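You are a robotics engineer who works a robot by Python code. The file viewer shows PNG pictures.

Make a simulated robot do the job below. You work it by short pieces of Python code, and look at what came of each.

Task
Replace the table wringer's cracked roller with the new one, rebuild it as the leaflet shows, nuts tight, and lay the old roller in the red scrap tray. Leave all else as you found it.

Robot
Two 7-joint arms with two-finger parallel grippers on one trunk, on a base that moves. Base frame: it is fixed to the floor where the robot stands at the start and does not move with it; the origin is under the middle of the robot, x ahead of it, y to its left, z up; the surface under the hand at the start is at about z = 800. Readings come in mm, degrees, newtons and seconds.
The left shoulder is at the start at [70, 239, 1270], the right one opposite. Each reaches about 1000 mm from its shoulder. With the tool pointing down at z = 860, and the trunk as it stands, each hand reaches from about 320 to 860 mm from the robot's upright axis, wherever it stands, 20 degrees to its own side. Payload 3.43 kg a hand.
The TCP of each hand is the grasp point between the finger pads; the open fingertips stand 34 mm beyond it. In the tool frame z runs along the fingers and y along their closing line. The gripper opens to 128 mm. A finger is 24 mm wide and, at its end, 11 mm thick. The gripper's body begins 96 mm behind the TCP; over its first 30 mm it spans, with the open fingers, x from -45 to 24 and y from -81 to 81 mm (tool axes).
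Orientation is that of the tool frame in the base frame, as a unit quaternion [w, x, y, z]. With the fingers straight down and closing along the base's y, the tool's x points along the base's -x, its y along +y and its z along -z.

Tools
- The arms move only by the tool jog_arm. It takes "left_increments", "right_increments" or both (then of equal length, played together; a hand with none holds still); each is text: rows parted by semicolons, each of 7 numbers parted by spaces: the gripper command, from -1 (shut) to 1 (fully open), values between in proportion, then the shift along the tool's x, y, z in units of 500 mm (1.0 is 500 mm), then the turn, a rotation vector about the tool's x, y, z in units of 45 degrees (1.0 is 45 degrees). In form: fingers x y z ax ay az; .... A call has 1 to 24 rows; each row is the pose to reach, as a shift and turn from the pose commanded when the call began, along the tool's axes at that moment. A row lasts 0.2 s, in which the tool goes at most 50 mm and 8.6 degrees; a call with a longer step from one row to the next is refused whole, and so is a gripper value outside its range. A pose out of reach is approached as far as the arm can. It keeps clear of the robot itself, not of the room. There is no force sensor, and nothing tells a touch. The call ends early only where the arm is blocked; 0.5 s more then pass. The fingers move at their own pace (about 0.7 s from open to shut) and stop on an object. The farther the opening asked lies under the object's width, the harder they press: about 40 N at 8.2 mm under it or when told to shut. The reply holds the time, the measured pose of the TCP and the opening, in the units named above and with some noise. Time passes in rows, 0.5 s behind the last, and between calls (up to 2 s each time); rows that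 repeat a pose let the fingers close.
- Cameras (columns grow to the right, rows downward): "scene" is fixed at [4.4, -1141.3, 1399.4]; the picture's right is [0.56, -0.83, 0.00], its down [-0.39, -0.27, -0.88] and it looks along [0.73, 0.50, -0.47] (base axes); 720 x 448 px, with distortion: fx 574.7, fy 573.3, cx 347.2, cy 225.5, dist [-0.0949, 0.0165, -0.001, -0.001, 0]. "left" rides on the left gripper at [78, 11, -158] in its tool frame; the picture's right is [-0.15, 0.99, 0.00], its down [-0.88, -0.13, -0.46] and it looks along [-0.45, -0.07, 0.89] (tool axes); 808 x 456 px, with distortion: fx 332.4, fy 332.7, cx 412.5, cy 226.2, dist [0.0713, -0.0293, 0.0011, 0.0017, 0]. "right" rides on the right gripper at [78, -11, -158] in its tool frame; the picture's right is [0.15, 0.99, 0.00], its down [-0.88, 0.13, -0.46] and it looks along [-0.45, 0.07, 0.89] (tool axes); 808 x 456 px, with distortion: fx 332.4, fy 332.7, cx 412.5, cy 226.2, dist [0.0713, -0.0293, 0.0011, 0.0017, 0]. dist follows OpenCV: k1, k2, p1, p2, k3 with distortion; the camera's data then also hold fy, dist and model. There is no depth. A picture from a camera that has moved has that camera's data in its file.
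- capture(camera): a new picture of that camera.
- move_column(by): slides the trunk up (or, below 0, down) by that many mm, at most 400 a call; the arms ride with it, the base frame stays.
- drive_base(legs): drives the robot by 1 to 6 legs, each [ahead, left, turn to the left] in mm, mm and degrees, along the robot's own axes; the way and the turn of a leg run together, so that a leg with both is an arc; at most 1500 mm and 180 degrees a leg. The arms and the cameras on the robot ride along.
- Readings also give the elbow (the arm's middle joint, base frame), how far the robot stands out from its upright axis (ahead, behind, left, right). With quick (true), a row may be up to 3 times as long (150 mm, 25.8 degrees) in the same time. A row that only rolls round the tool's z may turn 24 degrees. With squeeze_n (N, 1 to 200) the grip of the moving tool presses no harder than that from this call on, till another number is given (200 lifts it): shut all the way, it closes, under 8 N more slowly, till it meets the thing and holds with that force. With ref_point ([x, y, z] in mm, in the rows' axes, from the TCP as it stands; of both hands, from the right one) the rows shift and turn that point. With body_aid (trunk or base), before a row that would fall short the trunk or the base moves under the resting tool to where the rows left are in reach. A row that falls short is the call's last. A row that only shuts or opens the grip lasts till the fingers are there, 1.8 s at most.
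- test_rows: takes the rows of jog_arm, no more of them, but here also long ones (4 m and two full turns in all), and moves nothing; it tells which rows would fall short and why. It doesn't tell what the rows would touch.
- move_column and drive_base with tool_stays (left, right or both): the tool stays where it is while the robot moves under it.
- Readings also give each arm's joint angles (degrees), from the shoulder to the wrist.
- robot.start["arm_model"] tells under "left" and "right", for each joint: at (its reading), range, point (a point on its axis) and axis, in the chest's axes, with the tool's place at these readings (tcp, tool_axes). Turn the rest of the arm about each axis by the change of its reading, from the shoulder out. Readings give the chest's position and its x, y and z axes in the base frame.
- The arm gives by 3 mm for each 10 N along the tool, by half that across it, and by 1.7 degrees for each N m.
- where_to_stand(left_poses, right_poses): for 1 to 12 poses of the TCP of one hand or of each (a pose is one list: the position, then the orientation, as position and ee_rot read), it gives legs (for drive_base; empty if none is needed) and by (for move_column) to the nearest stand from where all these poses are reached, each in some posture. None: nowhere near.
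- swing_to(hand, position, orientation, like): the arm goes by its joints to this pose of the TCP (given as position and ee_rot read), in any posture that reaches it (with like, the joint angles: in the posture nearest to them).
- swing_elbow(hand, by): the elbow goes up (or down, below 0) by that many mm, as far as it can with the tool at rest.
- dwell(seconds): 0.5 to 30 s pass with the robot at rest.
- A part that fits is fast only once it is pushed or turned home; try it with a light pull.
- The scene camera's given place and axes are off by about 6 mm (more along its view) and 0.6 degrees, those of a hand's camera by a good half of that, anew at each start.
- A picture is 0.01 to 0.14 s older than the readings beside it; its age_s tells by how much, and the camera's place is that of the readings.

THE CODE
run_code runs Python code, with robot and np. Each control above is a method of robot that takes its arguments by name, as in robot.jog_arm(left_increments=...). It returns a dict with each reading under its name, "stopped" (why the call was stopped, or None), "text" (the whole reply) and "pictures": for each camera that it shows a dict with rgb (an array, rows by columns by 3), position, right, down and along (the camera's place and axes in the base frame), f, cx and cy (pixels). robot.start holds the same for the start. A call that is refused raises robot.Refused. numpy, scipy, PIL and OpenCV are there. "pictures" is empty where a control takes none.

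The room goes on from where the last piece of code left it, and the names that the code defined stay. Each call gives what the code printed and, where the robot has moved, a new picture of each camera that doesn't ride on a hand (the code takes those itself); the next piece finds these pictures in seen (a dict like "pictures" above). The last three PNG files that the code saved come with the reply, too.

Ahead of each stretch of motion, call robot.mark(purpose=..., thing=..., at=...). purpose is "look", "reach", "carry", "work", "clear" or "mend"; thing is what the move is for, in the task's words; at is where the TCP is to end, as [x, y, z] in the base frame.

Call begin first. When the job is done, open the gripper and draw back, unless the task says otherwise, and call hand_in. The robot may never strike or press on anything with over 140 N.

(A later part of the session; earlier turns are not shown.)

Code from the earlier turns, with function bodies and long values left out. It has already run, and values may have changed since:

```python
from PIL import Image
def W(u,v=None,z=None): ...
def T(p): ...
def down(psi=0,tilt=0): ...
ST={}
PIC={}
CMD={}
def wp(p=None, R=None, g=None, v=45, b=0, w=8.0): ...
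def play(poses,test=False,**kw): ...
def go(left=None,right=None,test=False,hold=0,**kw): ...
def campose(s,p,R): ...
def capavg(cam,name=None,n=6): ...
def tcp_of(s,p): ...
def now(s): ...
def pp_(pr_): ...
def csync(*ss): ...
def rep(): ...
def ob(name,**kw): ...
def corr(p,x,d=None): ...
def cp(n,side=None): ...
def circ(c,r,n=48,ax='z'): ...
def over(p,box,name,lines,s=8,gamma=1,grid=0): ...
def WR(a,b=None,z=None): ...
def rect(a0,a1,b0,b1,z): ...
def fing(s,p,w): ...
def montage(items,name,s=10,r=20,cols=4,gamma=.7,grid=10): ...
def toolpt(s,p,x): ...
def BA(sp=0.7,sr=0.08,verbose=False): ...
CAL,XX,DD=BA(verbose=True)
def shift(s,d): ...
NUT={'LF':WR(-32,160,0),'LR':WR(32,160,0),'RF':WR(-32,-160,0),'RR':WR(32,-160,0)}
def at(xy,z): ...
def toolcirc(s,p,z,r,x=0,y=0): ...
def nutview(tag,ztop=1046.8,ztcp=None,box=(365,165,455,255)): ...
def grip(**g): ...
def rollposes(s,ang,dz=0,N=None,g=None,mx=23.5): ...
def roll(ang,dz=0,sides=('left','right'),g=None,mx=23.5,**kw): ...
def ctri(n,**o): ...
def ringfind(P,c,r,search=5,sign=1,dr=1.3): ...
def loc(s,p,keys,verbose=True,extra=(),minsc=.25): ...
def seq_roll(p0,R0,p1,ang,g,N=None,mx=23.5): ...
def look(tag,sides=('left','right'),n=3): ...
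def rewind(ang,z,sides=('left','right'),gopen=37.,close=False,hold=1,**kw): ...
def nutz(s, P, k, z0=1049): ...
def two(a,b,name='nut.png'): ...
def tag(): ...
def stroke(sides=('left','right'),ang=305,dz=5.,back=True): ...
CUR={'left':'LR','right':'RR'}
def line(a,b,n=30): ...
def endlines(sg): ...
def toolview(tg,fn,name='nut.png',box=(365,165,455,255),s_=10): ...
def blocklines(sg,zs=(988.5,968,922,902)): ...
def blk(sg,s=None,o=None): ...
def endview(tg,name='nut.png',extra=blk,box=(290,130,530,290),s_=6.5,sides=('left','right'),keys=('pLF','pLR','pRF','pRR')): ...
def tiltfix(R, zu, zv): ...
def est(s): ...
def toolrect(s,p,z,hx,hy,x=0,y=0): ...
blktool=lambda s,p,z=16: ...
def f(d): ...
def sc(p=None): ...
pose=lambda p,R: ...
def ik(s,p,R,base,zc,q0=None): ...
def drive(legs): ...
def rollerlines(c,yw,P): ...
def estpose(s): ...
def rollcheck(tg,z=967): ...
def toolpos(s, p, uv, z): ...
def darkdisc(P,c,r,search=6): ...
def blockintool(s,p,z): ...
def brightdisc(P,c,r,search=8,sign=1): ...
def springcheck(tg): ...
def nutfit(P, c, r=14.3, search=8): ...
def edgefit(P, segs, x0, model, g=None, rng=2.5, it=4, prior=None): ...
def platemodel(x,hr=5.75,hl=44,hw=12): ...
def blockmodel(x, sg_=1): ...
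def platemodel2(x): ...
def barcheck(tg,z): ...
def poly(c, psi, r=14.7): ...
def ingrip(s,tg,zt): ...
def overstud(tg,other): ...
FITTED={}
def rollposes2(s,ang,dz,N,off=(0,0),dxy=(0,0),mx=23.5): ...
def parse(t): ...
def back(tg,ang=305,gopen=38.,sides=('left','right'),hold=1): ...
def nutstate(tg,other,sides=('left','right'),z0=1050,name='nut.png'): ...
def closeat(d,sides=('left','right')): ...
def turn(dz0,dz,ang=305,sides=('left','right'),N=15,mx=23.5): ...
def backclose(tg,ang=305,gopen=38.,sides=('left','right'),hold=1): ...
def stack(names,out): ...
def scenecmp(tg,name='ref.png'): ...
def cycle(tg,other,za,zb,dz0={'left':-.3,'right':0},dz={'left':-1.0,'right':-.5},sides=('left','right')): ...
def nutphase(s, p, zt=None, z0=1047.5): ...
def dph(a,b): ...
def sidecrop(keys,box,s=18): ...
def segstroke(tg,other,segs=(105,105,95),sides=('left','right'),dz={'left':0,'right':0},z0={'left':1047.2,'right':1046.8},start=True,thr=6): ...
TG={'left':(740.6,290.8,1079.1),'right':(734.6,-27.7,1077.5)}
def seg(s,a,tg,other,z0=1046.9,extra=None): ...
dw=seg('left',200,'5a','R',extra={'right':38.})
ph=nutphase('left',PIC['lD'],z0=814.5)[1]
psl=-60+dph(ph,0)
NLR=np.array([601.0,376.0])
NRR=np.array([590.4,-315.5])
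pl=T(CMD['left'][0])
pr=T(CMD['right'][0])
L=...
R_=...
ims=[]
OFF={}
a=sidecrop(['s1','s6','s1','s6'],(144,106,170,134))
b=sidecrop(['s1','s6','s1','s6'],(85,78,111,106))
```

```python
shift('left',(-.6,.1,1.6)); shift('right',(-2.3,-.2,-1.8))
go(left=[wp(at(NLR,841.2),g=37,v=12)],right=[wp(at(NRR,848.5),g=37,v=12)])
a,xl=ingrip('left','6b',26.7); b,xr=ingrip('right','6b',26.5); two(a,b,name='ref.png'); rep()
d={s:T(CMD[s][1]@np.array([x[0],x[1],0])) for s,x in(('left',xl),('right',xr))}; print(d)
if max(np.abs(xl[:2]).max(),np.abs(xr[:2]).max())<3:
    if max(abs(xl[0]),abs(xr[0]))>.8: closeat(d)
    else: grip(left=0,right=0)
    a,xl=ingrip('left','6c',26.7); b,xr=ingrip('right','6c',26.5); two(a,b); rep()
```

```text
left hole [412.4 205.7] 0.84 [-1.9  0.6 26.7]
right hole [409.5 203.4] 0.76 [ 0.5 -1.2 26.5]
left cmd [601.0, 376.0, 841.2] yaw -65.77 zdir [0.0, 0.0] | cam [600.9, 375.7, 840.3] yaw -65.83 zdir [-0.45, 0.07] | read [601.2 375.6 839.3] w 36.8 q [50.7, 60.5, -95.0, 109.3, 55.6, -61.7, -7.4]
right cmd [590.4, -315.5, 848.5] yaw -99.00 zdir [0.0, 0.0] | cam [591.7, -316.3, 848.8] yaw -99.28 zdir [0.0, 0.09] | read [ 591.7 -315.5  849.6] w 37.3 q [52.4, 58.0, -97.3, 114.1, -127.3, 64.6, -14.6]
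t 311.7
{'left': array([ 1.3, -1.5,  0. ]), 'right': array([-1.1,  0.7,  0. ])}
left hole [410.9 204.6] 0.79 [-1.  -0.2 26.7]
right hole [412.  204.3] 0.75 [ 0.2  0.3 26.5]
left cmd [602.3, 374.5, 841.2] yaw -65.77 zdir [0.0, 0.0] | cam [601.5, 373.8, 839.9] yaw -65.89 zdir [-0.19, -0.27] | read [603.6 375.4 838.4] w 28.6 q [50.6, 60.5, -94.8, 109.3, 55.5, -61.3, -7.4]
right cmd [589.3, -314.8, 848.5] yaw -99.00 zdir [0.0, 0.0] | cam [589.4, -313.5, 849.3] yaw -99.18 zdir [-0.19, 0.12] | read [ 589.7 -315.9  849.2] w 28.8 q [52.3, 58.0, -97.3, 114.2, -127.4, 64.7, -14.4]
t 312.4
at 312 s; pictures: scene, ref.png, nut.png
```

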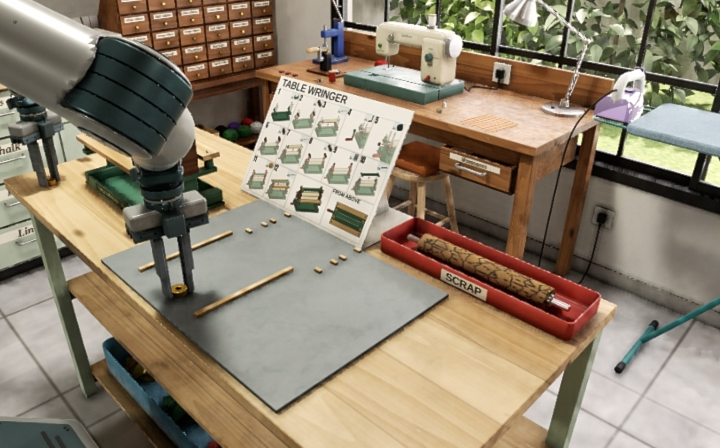

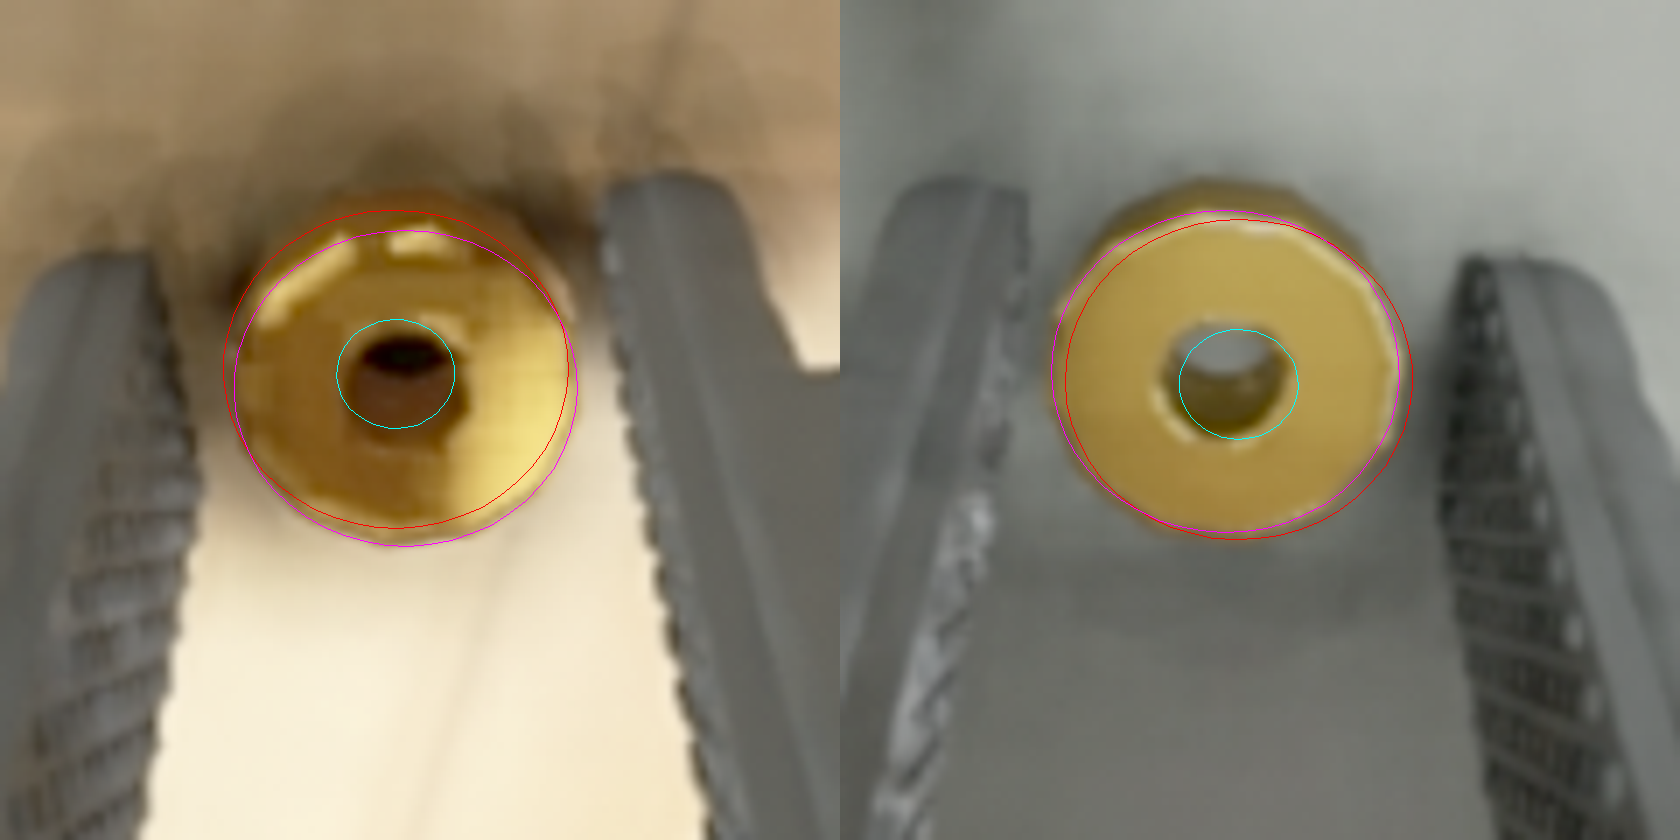

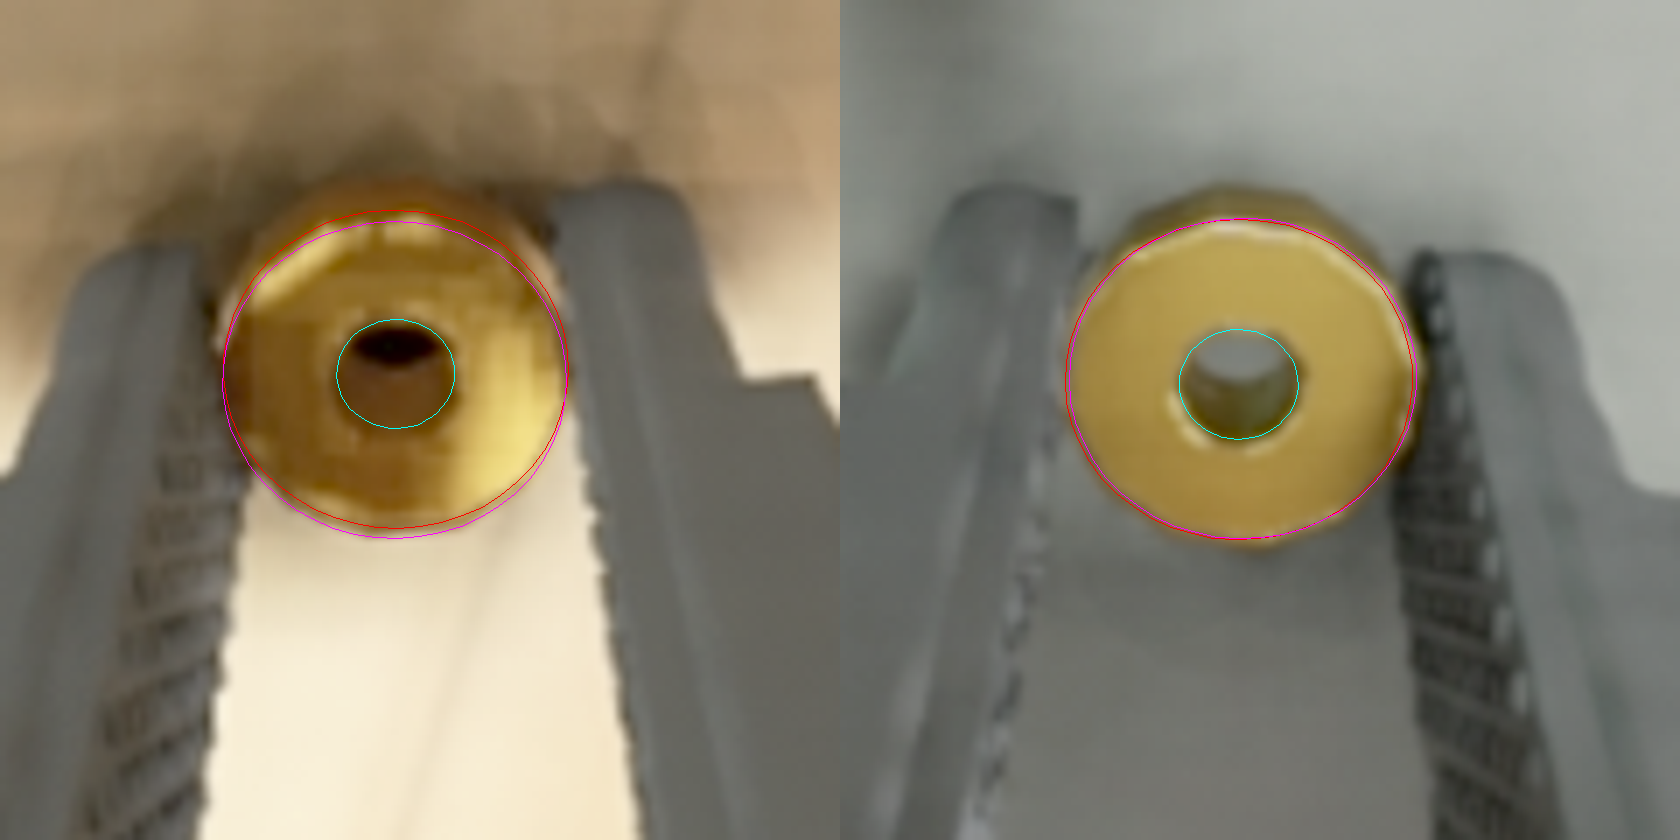

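```python
robot.mark(purpose='carry',thing='rear nuts',at=W(*at(NUT['LR'],1079)).tolist())
CUR.update(left='LR',right='RR')
shift('left',(-.5,-.2,-1.3)); shift('right',(0,0,.7))
Rl=down(103); tl=at(NUT['LR'],1092)-T(Rl@np.array([-.45,0,0]))
pl=T(CMD['left'][0]); pr=T(CMD['right'][0])
L=[wp(at(pl,880),down(psl+6),v=35),wp(at(pl,1112),down(5),b=70),wp(at(tl,1110),down(98),b=12),wp(tl,Rl,v=14)]
R_=[wp(at(pr,888),down(-93),v=35),wp(at(pr,1112),down(-40),b=110),wp(at(NUT['RR'],1110),down(46),b=12),wp(at(NUT['RR'],1093),down(51),v=14)]
r=go(left=L,right=R_,test=True)
if 'every row is in reach' in r['text']:
    go(left=L,right=R_,hold=1); rep(); o=overstud('6d','F')
```

```text
24 rows: every row is in reach
left cmd [803.9, 289.9, 1092.0] yaw 103.00 zdir [0.0, 0.0] | cam [803.8, 290.7, 1093.8] yaw 102.75 zdir [-0.18, 0.08] | read [ 805.8  290.5 1091.8] w 28.6 q [70.3, 43.8, -71.6, 96.5, 76.3, -95.9, 152.3]
right cmd [800.2, -29.6, 1093.0] yaw 51.00 zdir [0.0, 0.0] | cam [802.7, -29.6, 1093.2] yaw 50.57 zdir [0.06, -0.05] | read [ 801.6  -29.8 1094.5] w 28.8 q [84.3, 19.2, -92.8, 90.6, -95.8, 85.1, -158.7]
t 318.8
left loc [805.2, 290.4, 1093.5] yaw 102.74 zdir [-0.11, 0.04] d [ 1.2 -0.3 -0.3] [('pLF', np.float64(0.57), [-0.3, -0.1]), ('pLR', np.float64(0.71), [0.0, -0.1]), ('LF', np.float64(0.79), [0.1, 0.1])]
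right loc [801.1, -28.5, 1094.2] yaw 50.60 zdir [0.05, -0.03] d [-1.5  1.1  1. ] [('pRF', np.float64(0.61), [-0.0, -0.0]), ('pRR', np.float64(0.49), [0.0, 0.1]), ('RF', np.float64(0.83), [0.0, -0.0])]
at 319 s; pictures: scene, nut.png
```

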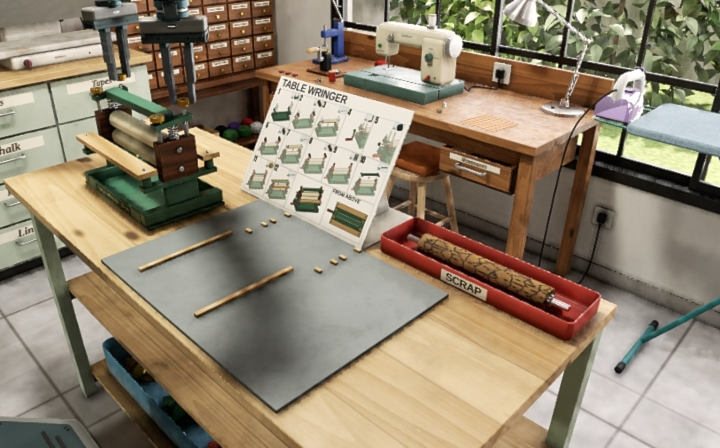

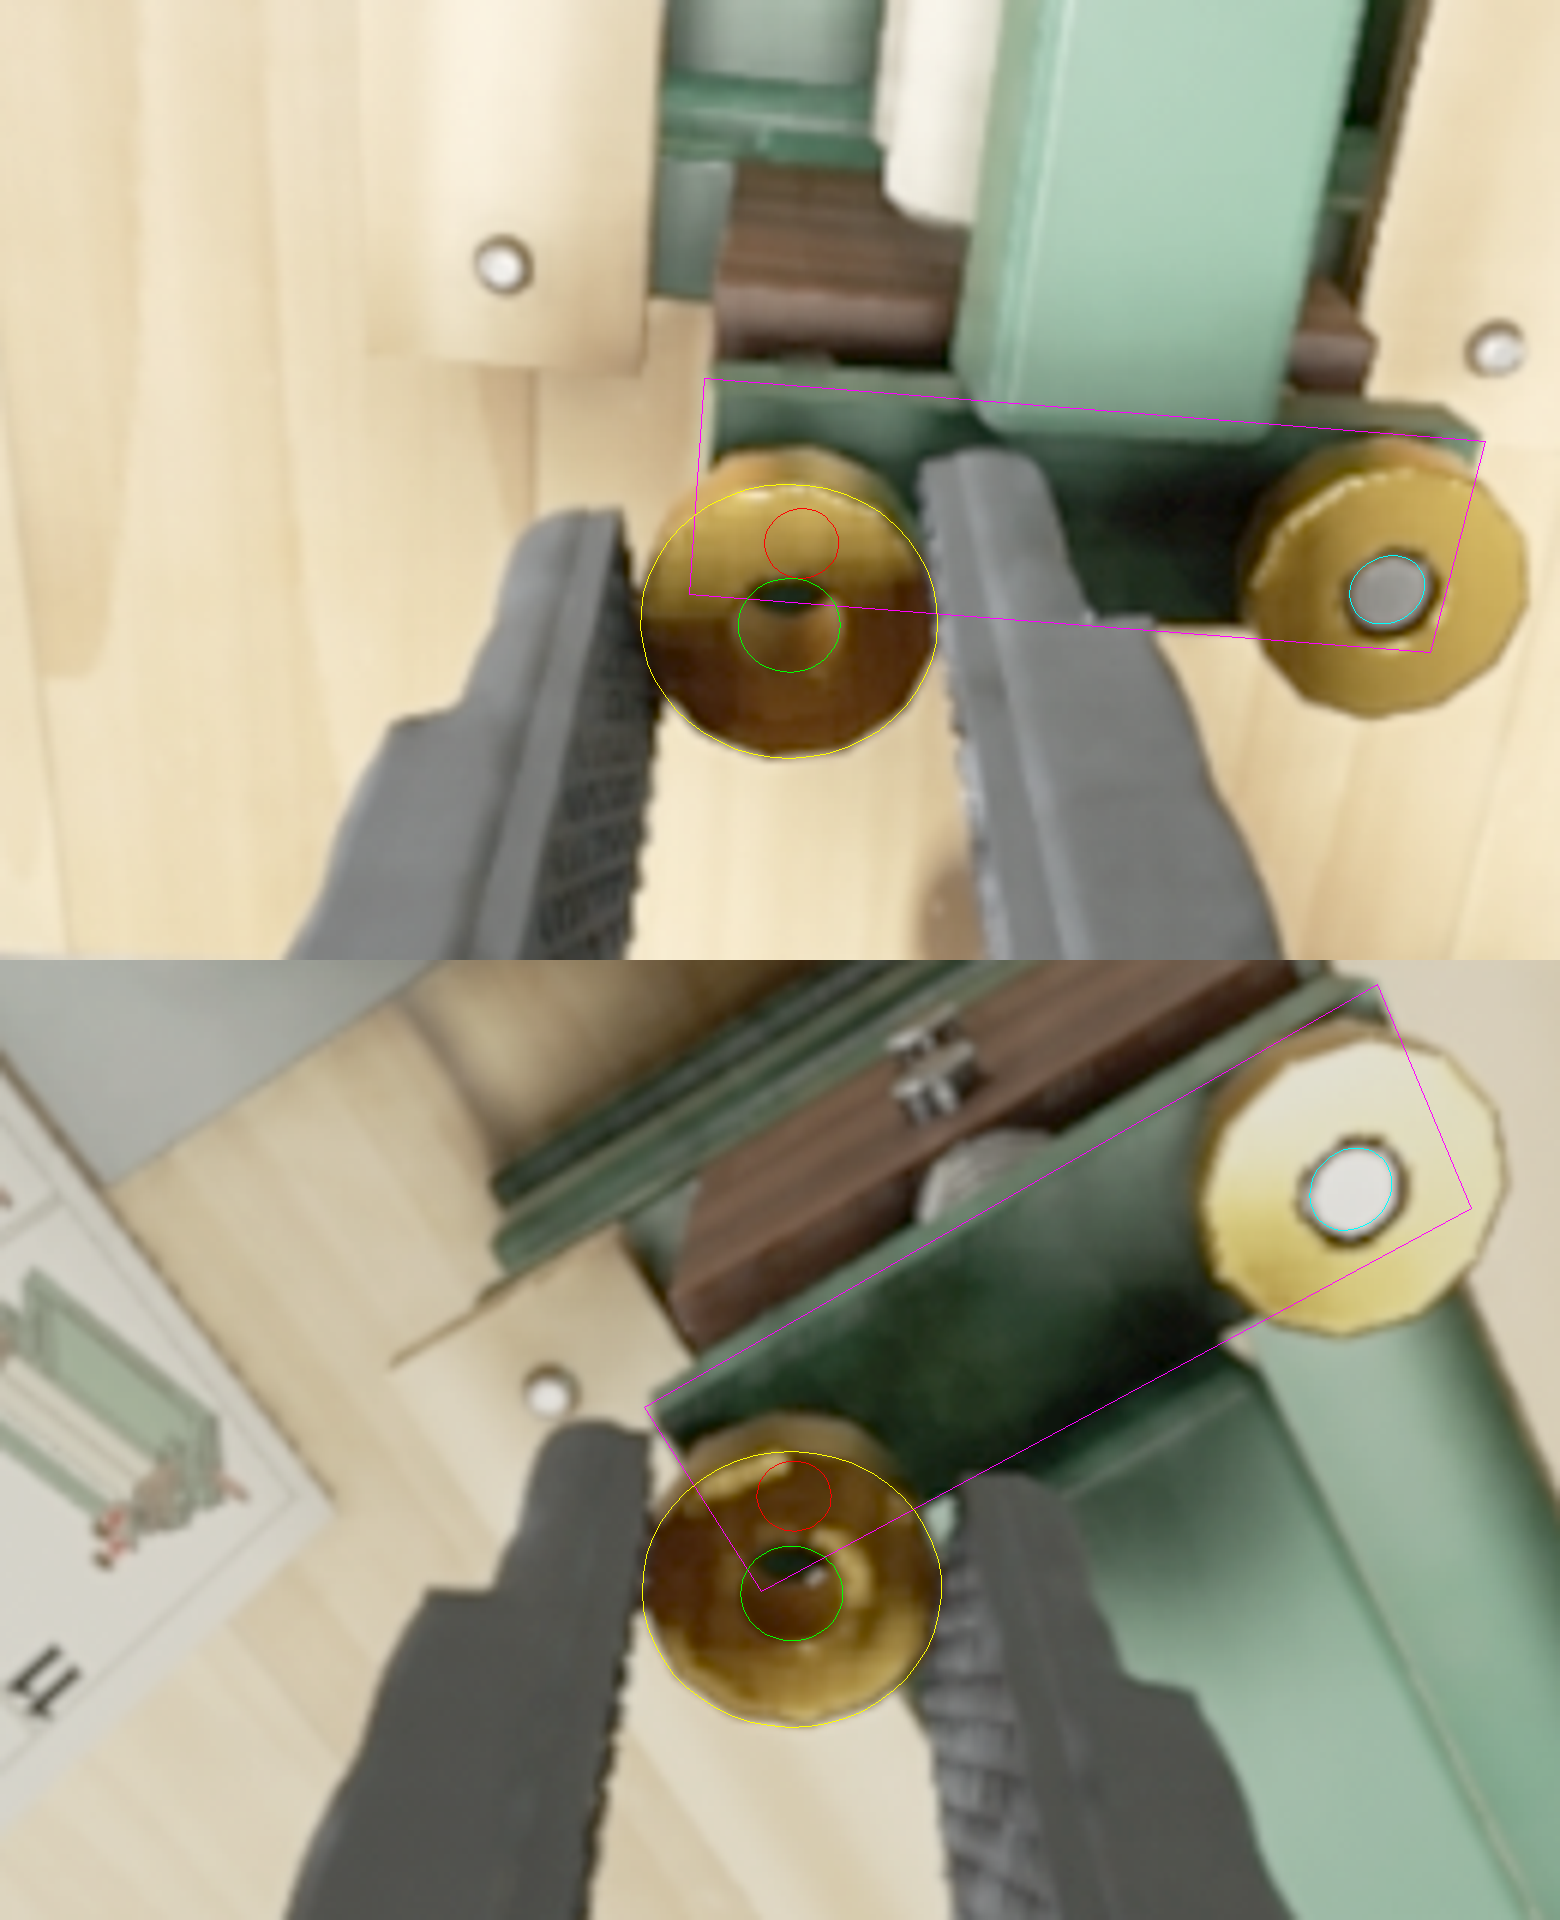

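```python
pl=T(CMD['left'][0]); pr=T(CMD['right'][0])
go(left=[wp(pl+(-1.0,-.2,-5),v=4),wp(pl+(-1.0,-.2,-15.5),v=4)],right=[wp(pr+(-.6,-1.1,-5),v=4),wp(pr+(-.6,-1.1,-15.3),v=4)]); rep()
o=nutstate('6e','F',z0=1056)
```

```text
left cmd [802.9, 289.7, 1076.5] yaw 103.00 zdir [0.0, 0.0] | cam [803.3, 289.6, 1084.9] yaw 102.86 zdir [0.19, 0.2] | read [ 805.5  288.9 1083.6] w 28.6 q [69.4, 43.4, -71.8, 96.2, 75.4, -95.3, 152.4]
right cmd [799.6, -30.7, 1077.7] yaw 51.00 zdir [0.0, 0.0] | cam [801.6, -30.2, 1079.1] yaw 50.64 zdir [0.15, 0.14] | read [ 801.1  -29.7 1077.2] w 28.9 q [83.0, 19.1, -93.4, 89.9, -96.9, 84.0, -159.2]
t 320.3
left cmd [ 802.9  289.7 1076.5] loc [803.5, 288.6, 1084.8] yaw 102.83 zdir [0.21, 0.13] read [ 805.5  288.9 1083.6] w 28.6 q7 152.4 t 320.3
right cmd [ 799.6  -30.7 1077.7] loc [799.7, -29.2, 1078.9] yaw 50.66 zdir [0.11, 0.11] read [ 801.1  -29.7 1077.2] w 28.9 q7 -159.2 t 320.3
at 320 s; pictures: scene, nut.png
```

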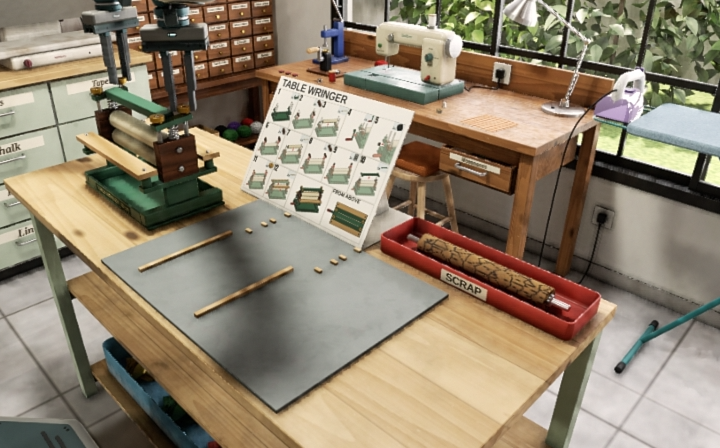

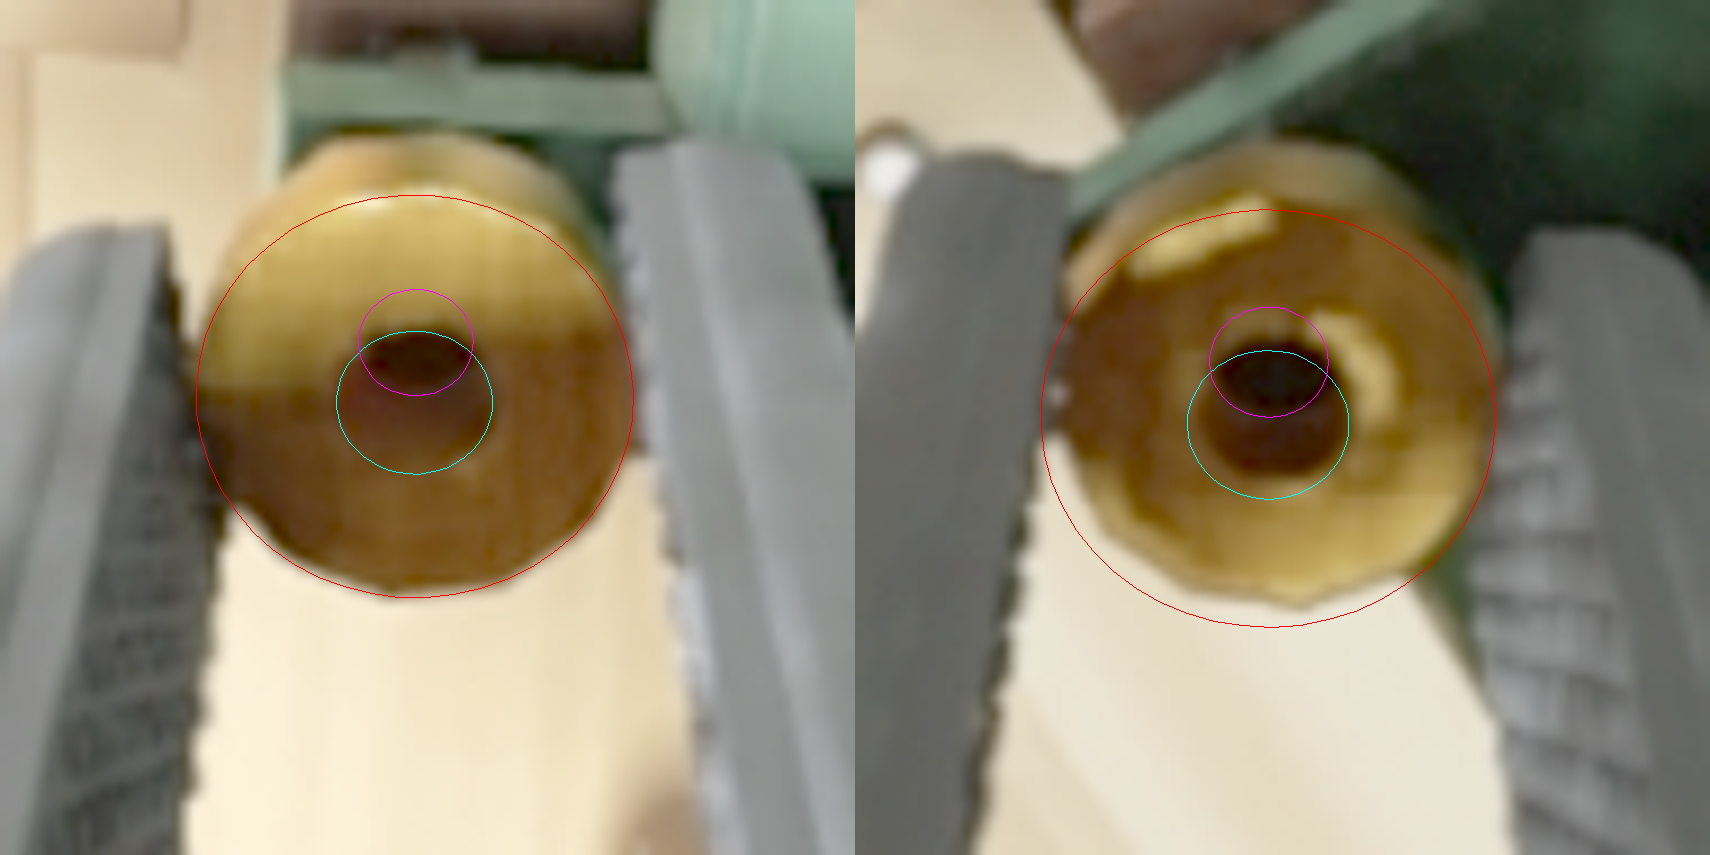

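```python
robot.mark(purpose='mend',thing='left rear nut',at=W(*at(NUT['LR'],1079)).tolist())
pl=T(CMD['left'][0])
go(left=[wp(pl+(0.2,0.7,5.5),v=5),wp(pl+(.3,1.3,4.5),v=1.0),wp(pl+(.3,1.3,0),v=3)]); rep()
o=nutstate('6f','F',z0=1053)
```

```text
left cmd [803.2, 291.0, 1076.5] yaw 103.00 zdir [0.0, 0.0] | cam [803.8, 290.3, 1085.2] yaw 102.77 zdir [-0.08, -0.25] | read [ 805.3  288.4 1083.5] w 28.6 q [69.3, 43.6, -72.1, 95.7, 75.6, -94.6, 151.9]
right cmd [799.6, -30.7, 1077.7] yaw 51.00 zdir [0.0, 0.0] | cam [801.5, -30.3, 1079.1] yaw 50.63 zdir [0.17, 0.19] | read [ 801.1  -29.7 1077.2] w 28.8 q [82.7, 19.0, -93.6, 89.7, -97.1, 83.7, -159.3]
t 321.9
left cmd [ 803.2  291.  1076.5] loc [804.3, 288.9, 1085.1] yaw 102.77 zdir [-0.01, -0.29] read [ 805.3  288.4 1083.5] w 28.6 q7 151.9 t 321.9
right cmd [ 799.6  -30.7 1077.7] loc [799.7, -29.3, 1079.0] yaw 50.65 zdir [0.14, 0.18] read [ 801.1  -29.7 1077.2] w 28.8 q7 -159.3 t 321.9
at 322 s; pictures: scene, nut.png
```

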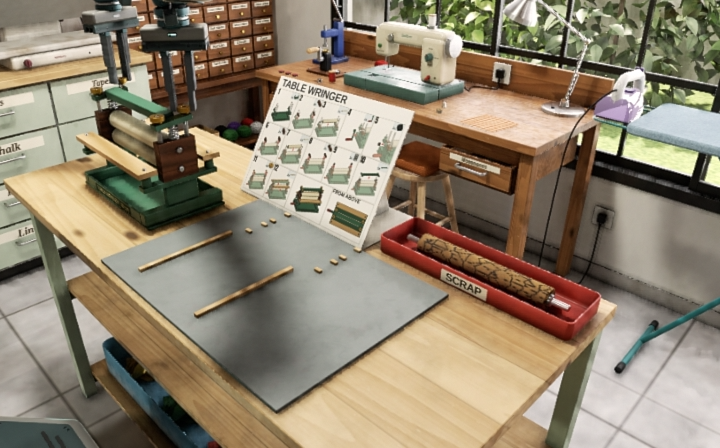

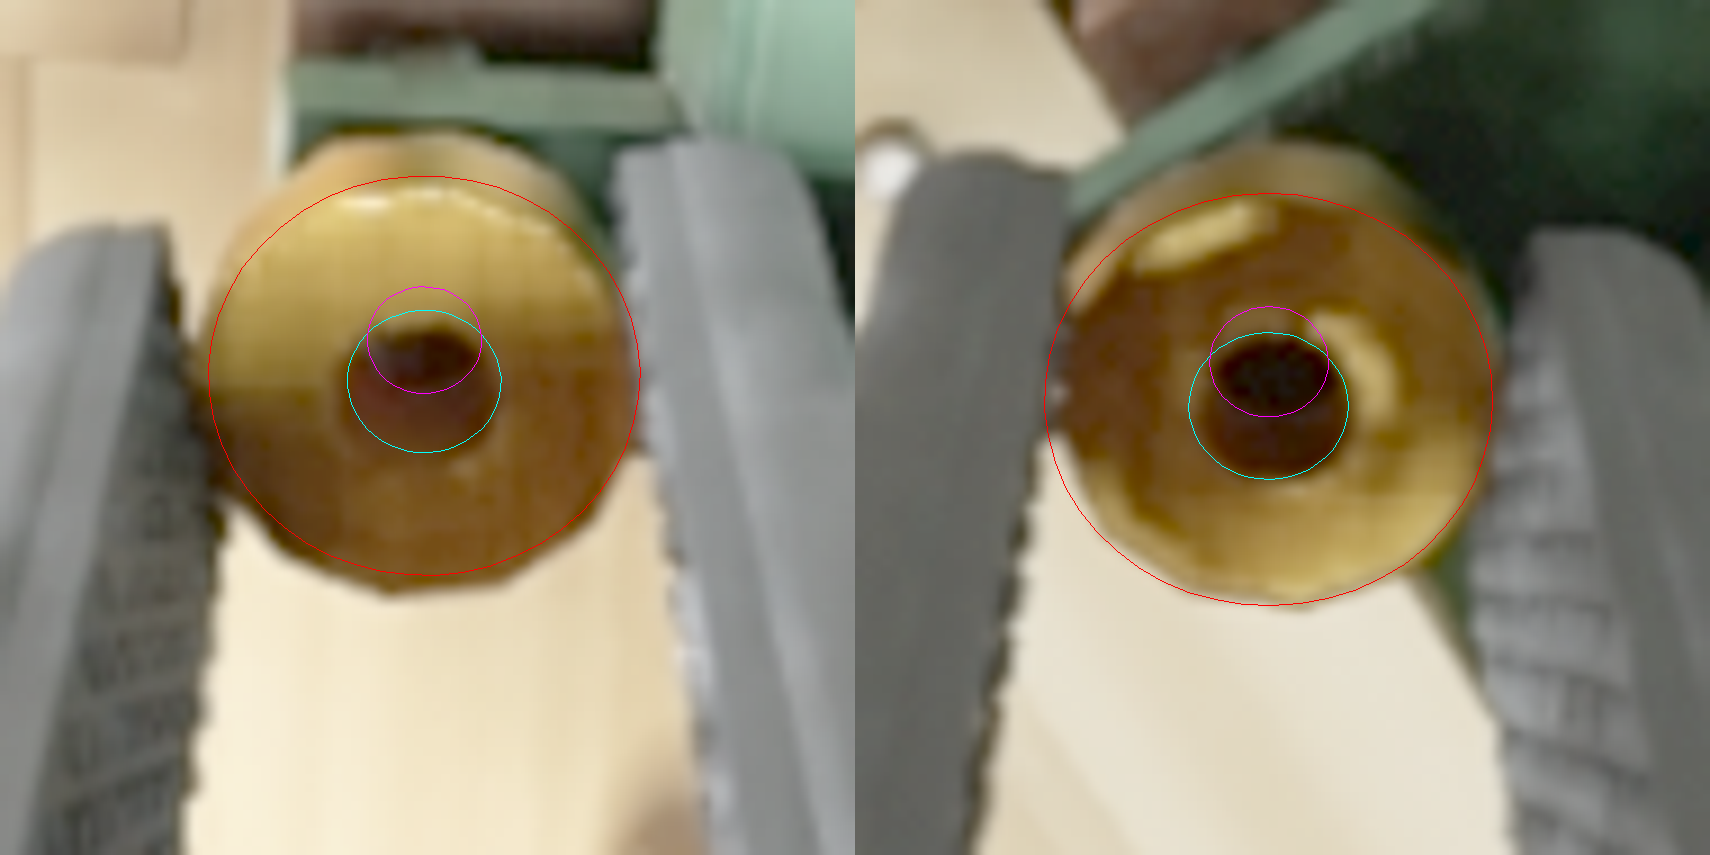

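```python
robot.mark(purpose='work',thing='rear nuts',at=W(*at(NUT['LR'],1078)).tolist())
ql=rollposes2('left',-305,0.3,15,(-.3,0)); qr=rollposes2('right',-305,-.6,15)
e=[2.5,2.5,2.0,1.2,.5]+[0]*10
ql=[(p+W(0,-.5*min(1,max(0,(i-3)/3)),e[i]),R,g) for i,(p,R,g) in enumerate(ql)]
play({'left':ql,'right':qr}); o=nutstate('6g','F',z0=1052)
```

```text
Traceback (most recent call last):
  File "code109", line 6, in <module>
    play({'left':ql,'right':qr}); o=nutstate('6g','F',z0=1052)
    ~~~~^^^^^^^^^^^^^^^^^^^^^^^^
  File "code6", line 56, in play
    r=upd(robot.jog_arm(**{s+'_increments':rowtxt(s,c) for s,c in ch.items()},**kw)); LOG.append(r['text'])
          ~~~~~~~~~~~~~^^^^^^^^^^^^^^^^^^^^^^^^^^^^^^^^^^^^^^^^^^^^^^^^^^^^^^^^^^^^
Refused: row 1 steps farther than a row can; nothing moved
at 322 s; pictures: scene
```

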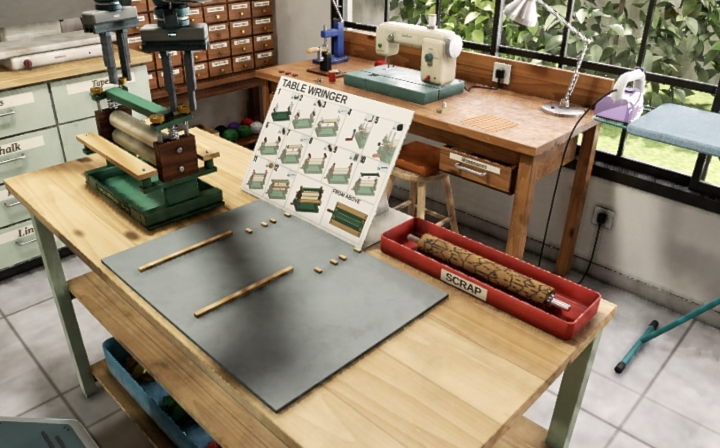

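```python
ql=rollposes2('left',-305,0.3,15,(-.3,0)); qr=rollposes2('right',-305,-.6,15)
e=[1.1,2.0,2.0,1.4,.7]+[0]*10
ql=[(p+W(0,-.5*min(1,max(0,(i-3)/3)),e[i]),R,g) for i,(p,R,g) in enumerate(ql)]
play({'left':ql,'right':qr}); o=nutstate('6g','F',z0=1052)
```

```text
left cmd [ 803.4  290.7 1076.8] loc [803.4, 290.5, 1080.1] yaw 157.98 zdir [-0.49, 0.03] read [ 804.8  290.1 1077.7] w 27.2 q7 -150.7 t 325.4
right cmd [ 799.6  -30.7 1077.1] loc [799.5, -29.3, 1078.6] yaw 105.79 zdir [0.3, 0.2] read [ 799.9  -29.7 1078.4] w 28.8 q7 141.9 t 325.4
at 325 s; pictures: scene, nut.png
```

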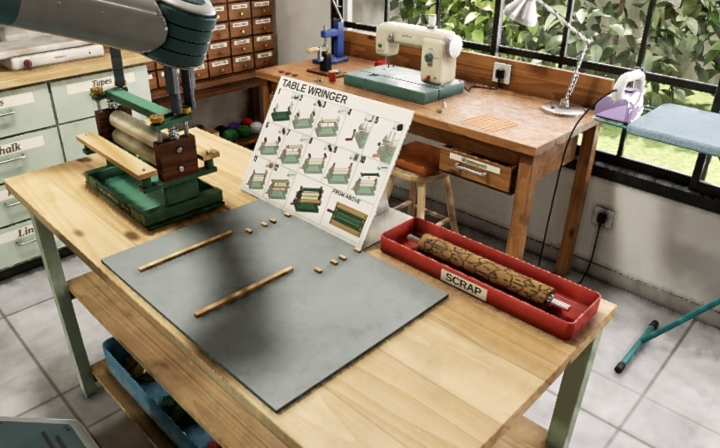

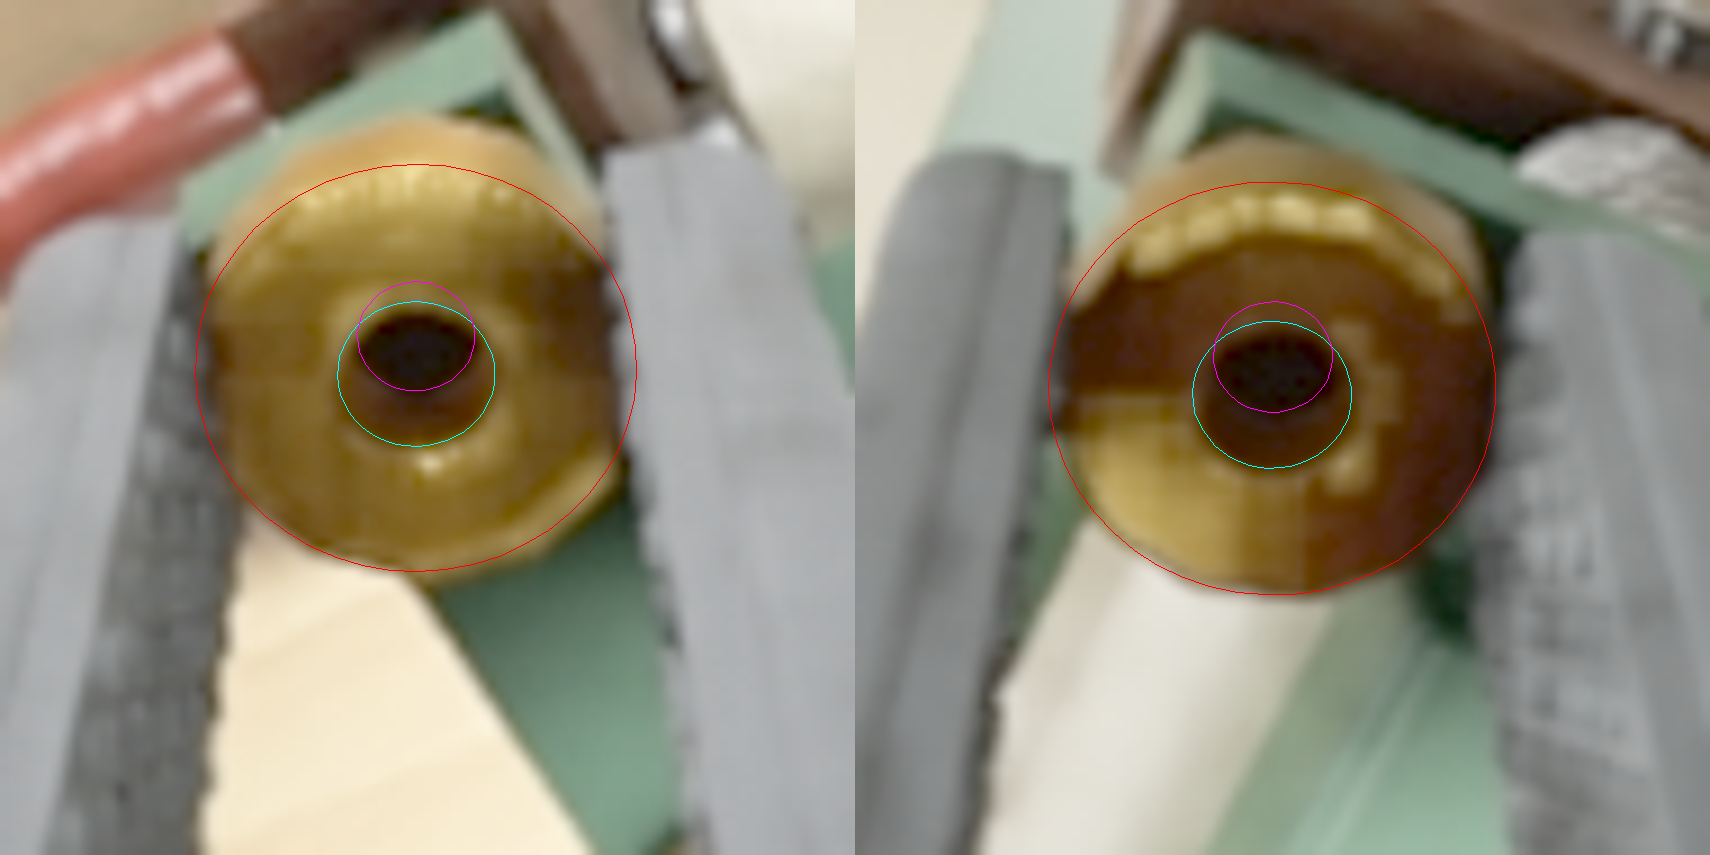

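```python
def scenecmp2(tg,keys):
    PIC['s'+tg]=capavg('scene'); ks=['s1']+keys+['s'+tg]
    a=sidecrop(ks,(170,98,196,126)); b=sidecrop(ks,(108,72,134,100)); a.save('/tmp/c.jpg'); b.save('/tmp/d.jpg'); stack(['/tmp/c.jpg','/tmp/d.jpg'],'ref.png')
def cycle(tg,other,za,zb,dz0,dz,keys,sides=('left','right')):
    backclose(TG,hold=2,sides=sides); a=nutstate(tg+'a',other,sides,z0=za,name='/tmp/a.jpg'); scenecmp2(tg,keys)
    for s in sides: print('   ',s,np.round(nutphase(s,PIC[s[0]+tg+'a'],z0=za),2))
    ok=all(np.linalg.norm(T(a[s][0])[:2]-NUT[CUR[s]][:2])<2.5 and T(a[s][0])[2]+dz0[s]+dz[s]>1075.8 and 26<ST[s+'_grip_width']<30 for s in a)
    if ok:
        turn(dz0,dz,sides=sides); b=nutstate(tg+'b',other,sides,z0=zb,name='/tmp/b.jpg'); stack(['/tmp/a.jpg','/tmp/b.jpg'],'/tmp/e.jpg')
        for s in sides: print('   ',s,np.round(nutphase(s,PIC[s[0]+tg+'b'],z0=zb),2))
        im=Image.open('/tmp/e.jpg'); im.resize((im.width*2//3,im.height*2//3),Image.LANCZOS).save('nut.png')
    else: print('not turned'); stack(['/tmp/a.jpg'],'nut.png')
TG={'left':(803.0,290.3,1078.6),'right':(800.0,-31.0,1078.9)}
cycle('7','F',1052.5,1051,{'left':-2.0,'right':-2.0},{'left':-.5,'right':-.5},[])
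```

```text
left cmd [ 803.   290.3 1078.6] loc [803.7, 289.0, 1080.5] yaw 102.91 zdir [0.01, -0.11] read [ 804.3  288.4 1079.9] w 28.5 q7 152.3 t 329.8
right cmd [ 800.   -31.  1078.9] loc [800.1, -28.9, 1079.5] yaw 51.02 zdir [-0.34, -0.21] read [ 799.9  -29.  1079.7] w 28.3 q7 -159.7 t 329.8
    left [ 3.5 16.4  0.5  1.3]
    right [27.5 18.5  1.1  1.3]
left cmd [ 803.   290.3 1076.1] loc [804.9, 289.6, 1078.7] yaw 158.13 zdir [0.37, 0.13] read [ 806.3  289.5 1077.7] w 28.5 q7 -150.4 t 333.4
right cmd [ 800.   -31.  1076.4] loc [799.6, -28.6, 1079.1] yaw 106.07 zdir [-0.12, 0.39] read [ 800.2  -27.7 1078. ] w 26.9 q7 141.4 t 333.4
    left [ 6.5 14.6  1.7  2.5]
    right [ 6.  22.1  1.1  2.1]
at 333 s; pictures: scene, ref.png, nut.png
```

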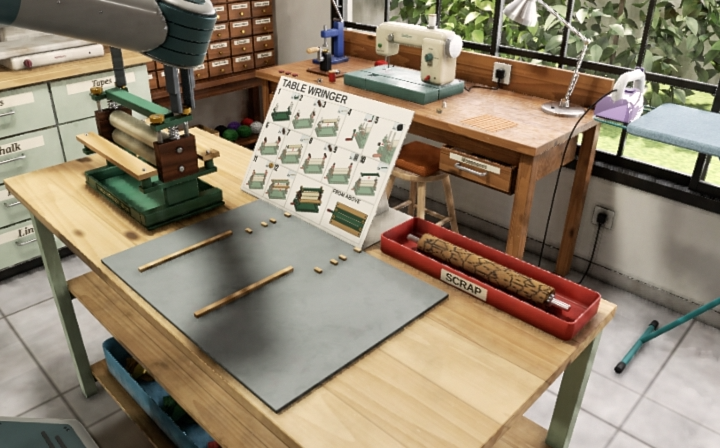

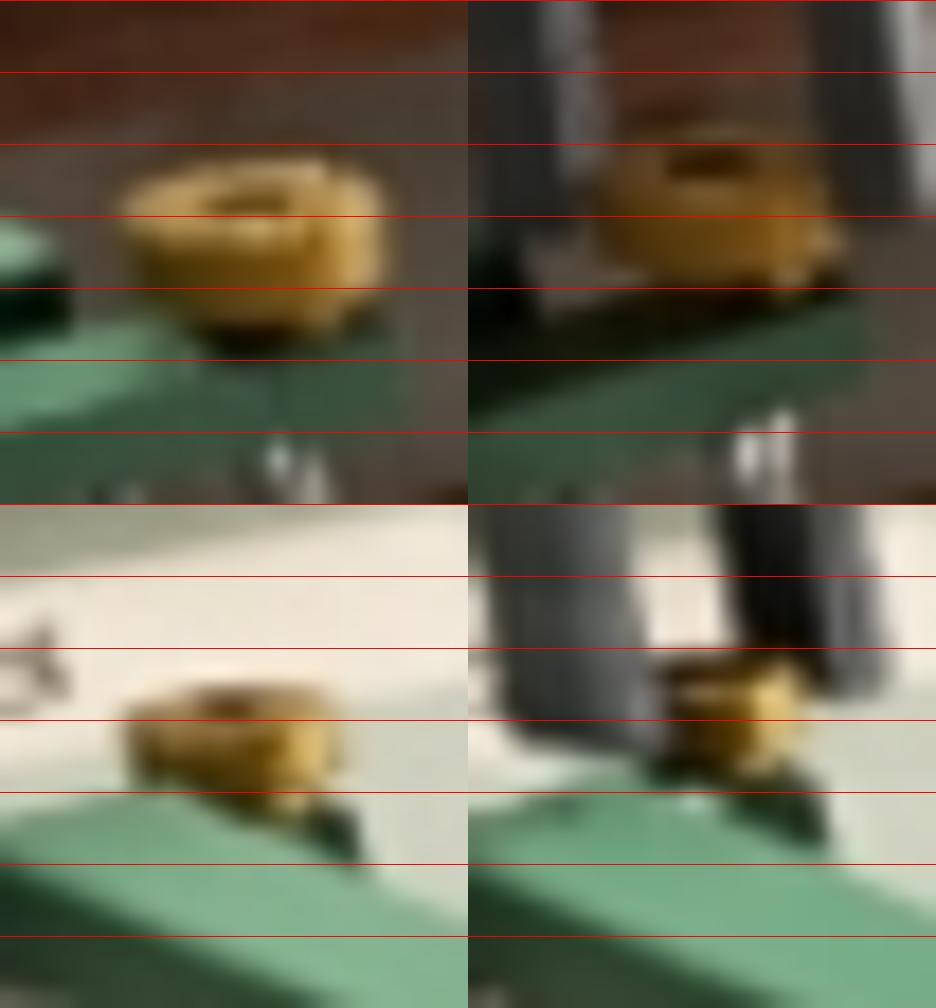

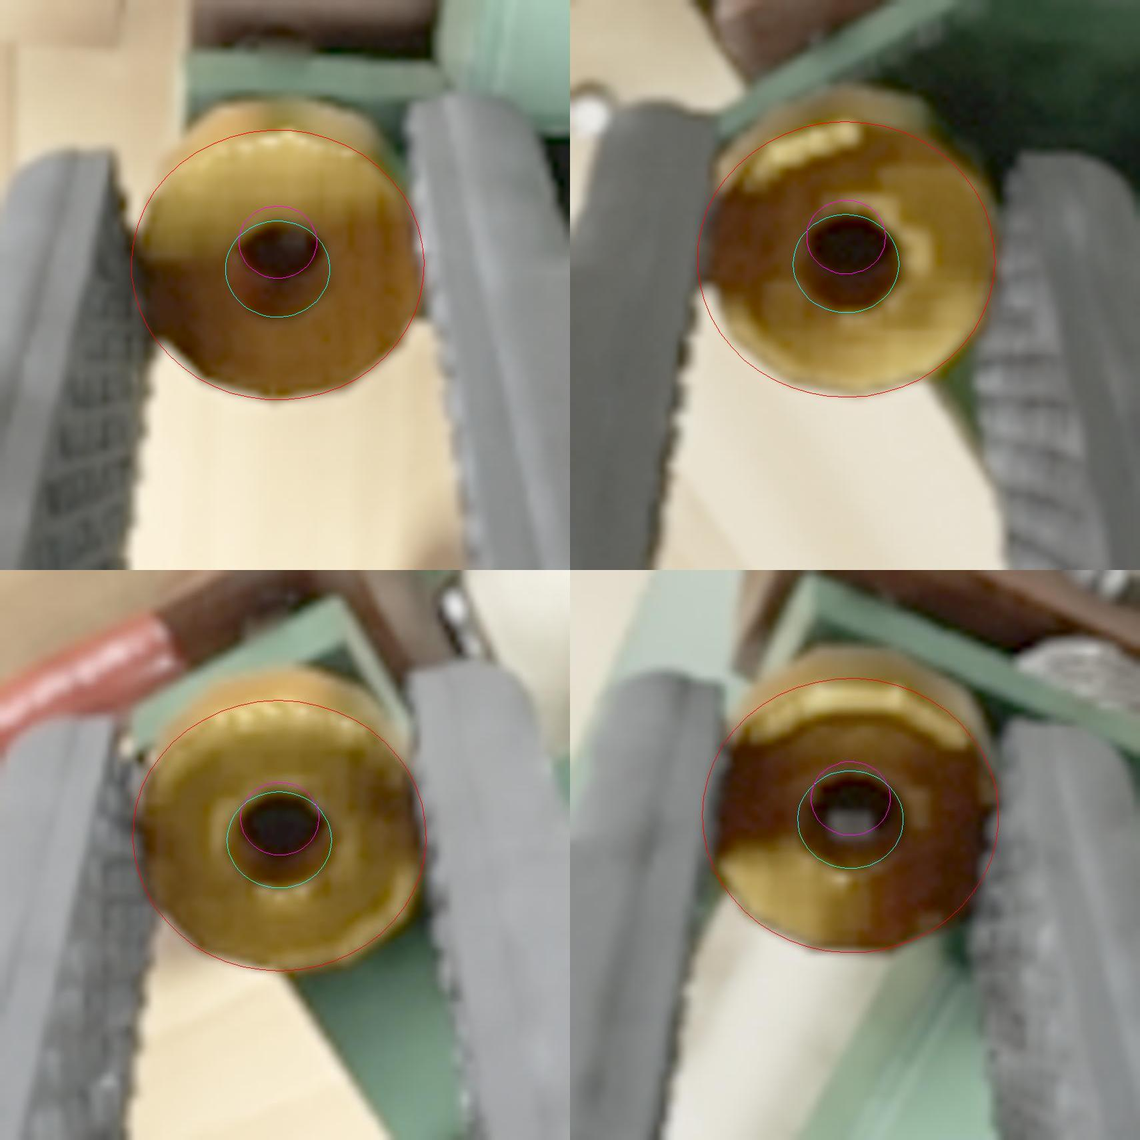

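```python
TG={'left':(802.8,290.9,1077.0),'right':(800.2,-31.5,1077.9)}
cycle('8','F',1051,1049.7,{'left':-.4,'right':-.6},{'left':-.8,'right':-.9},['s7'])
```

```text
left cmd [ 802.8  290.9 1077. ] loc [802.9, 293.8, 1077.5] yaw 103.20 zdir [-0.28, 0.57] read [ 805.2  294.2 1076.3] w 28.6 q7 152.5 t 337.8
right cmd [ 800.2  -31.5 1077.9] loc [800.4, -28.5, 1079.1] yaw 51.01 zdir [-0.07, 0.03] read [ 801.9  -29.4 1078.4] w 27.8 q7 -159.7 t 337.8
    left [14.2 27.5  0.5  0.8]
    right [ 4.5 25.5  0.8  1.6]
not turned
at 338 s; pictures: scene, ref.png, nut.png
```

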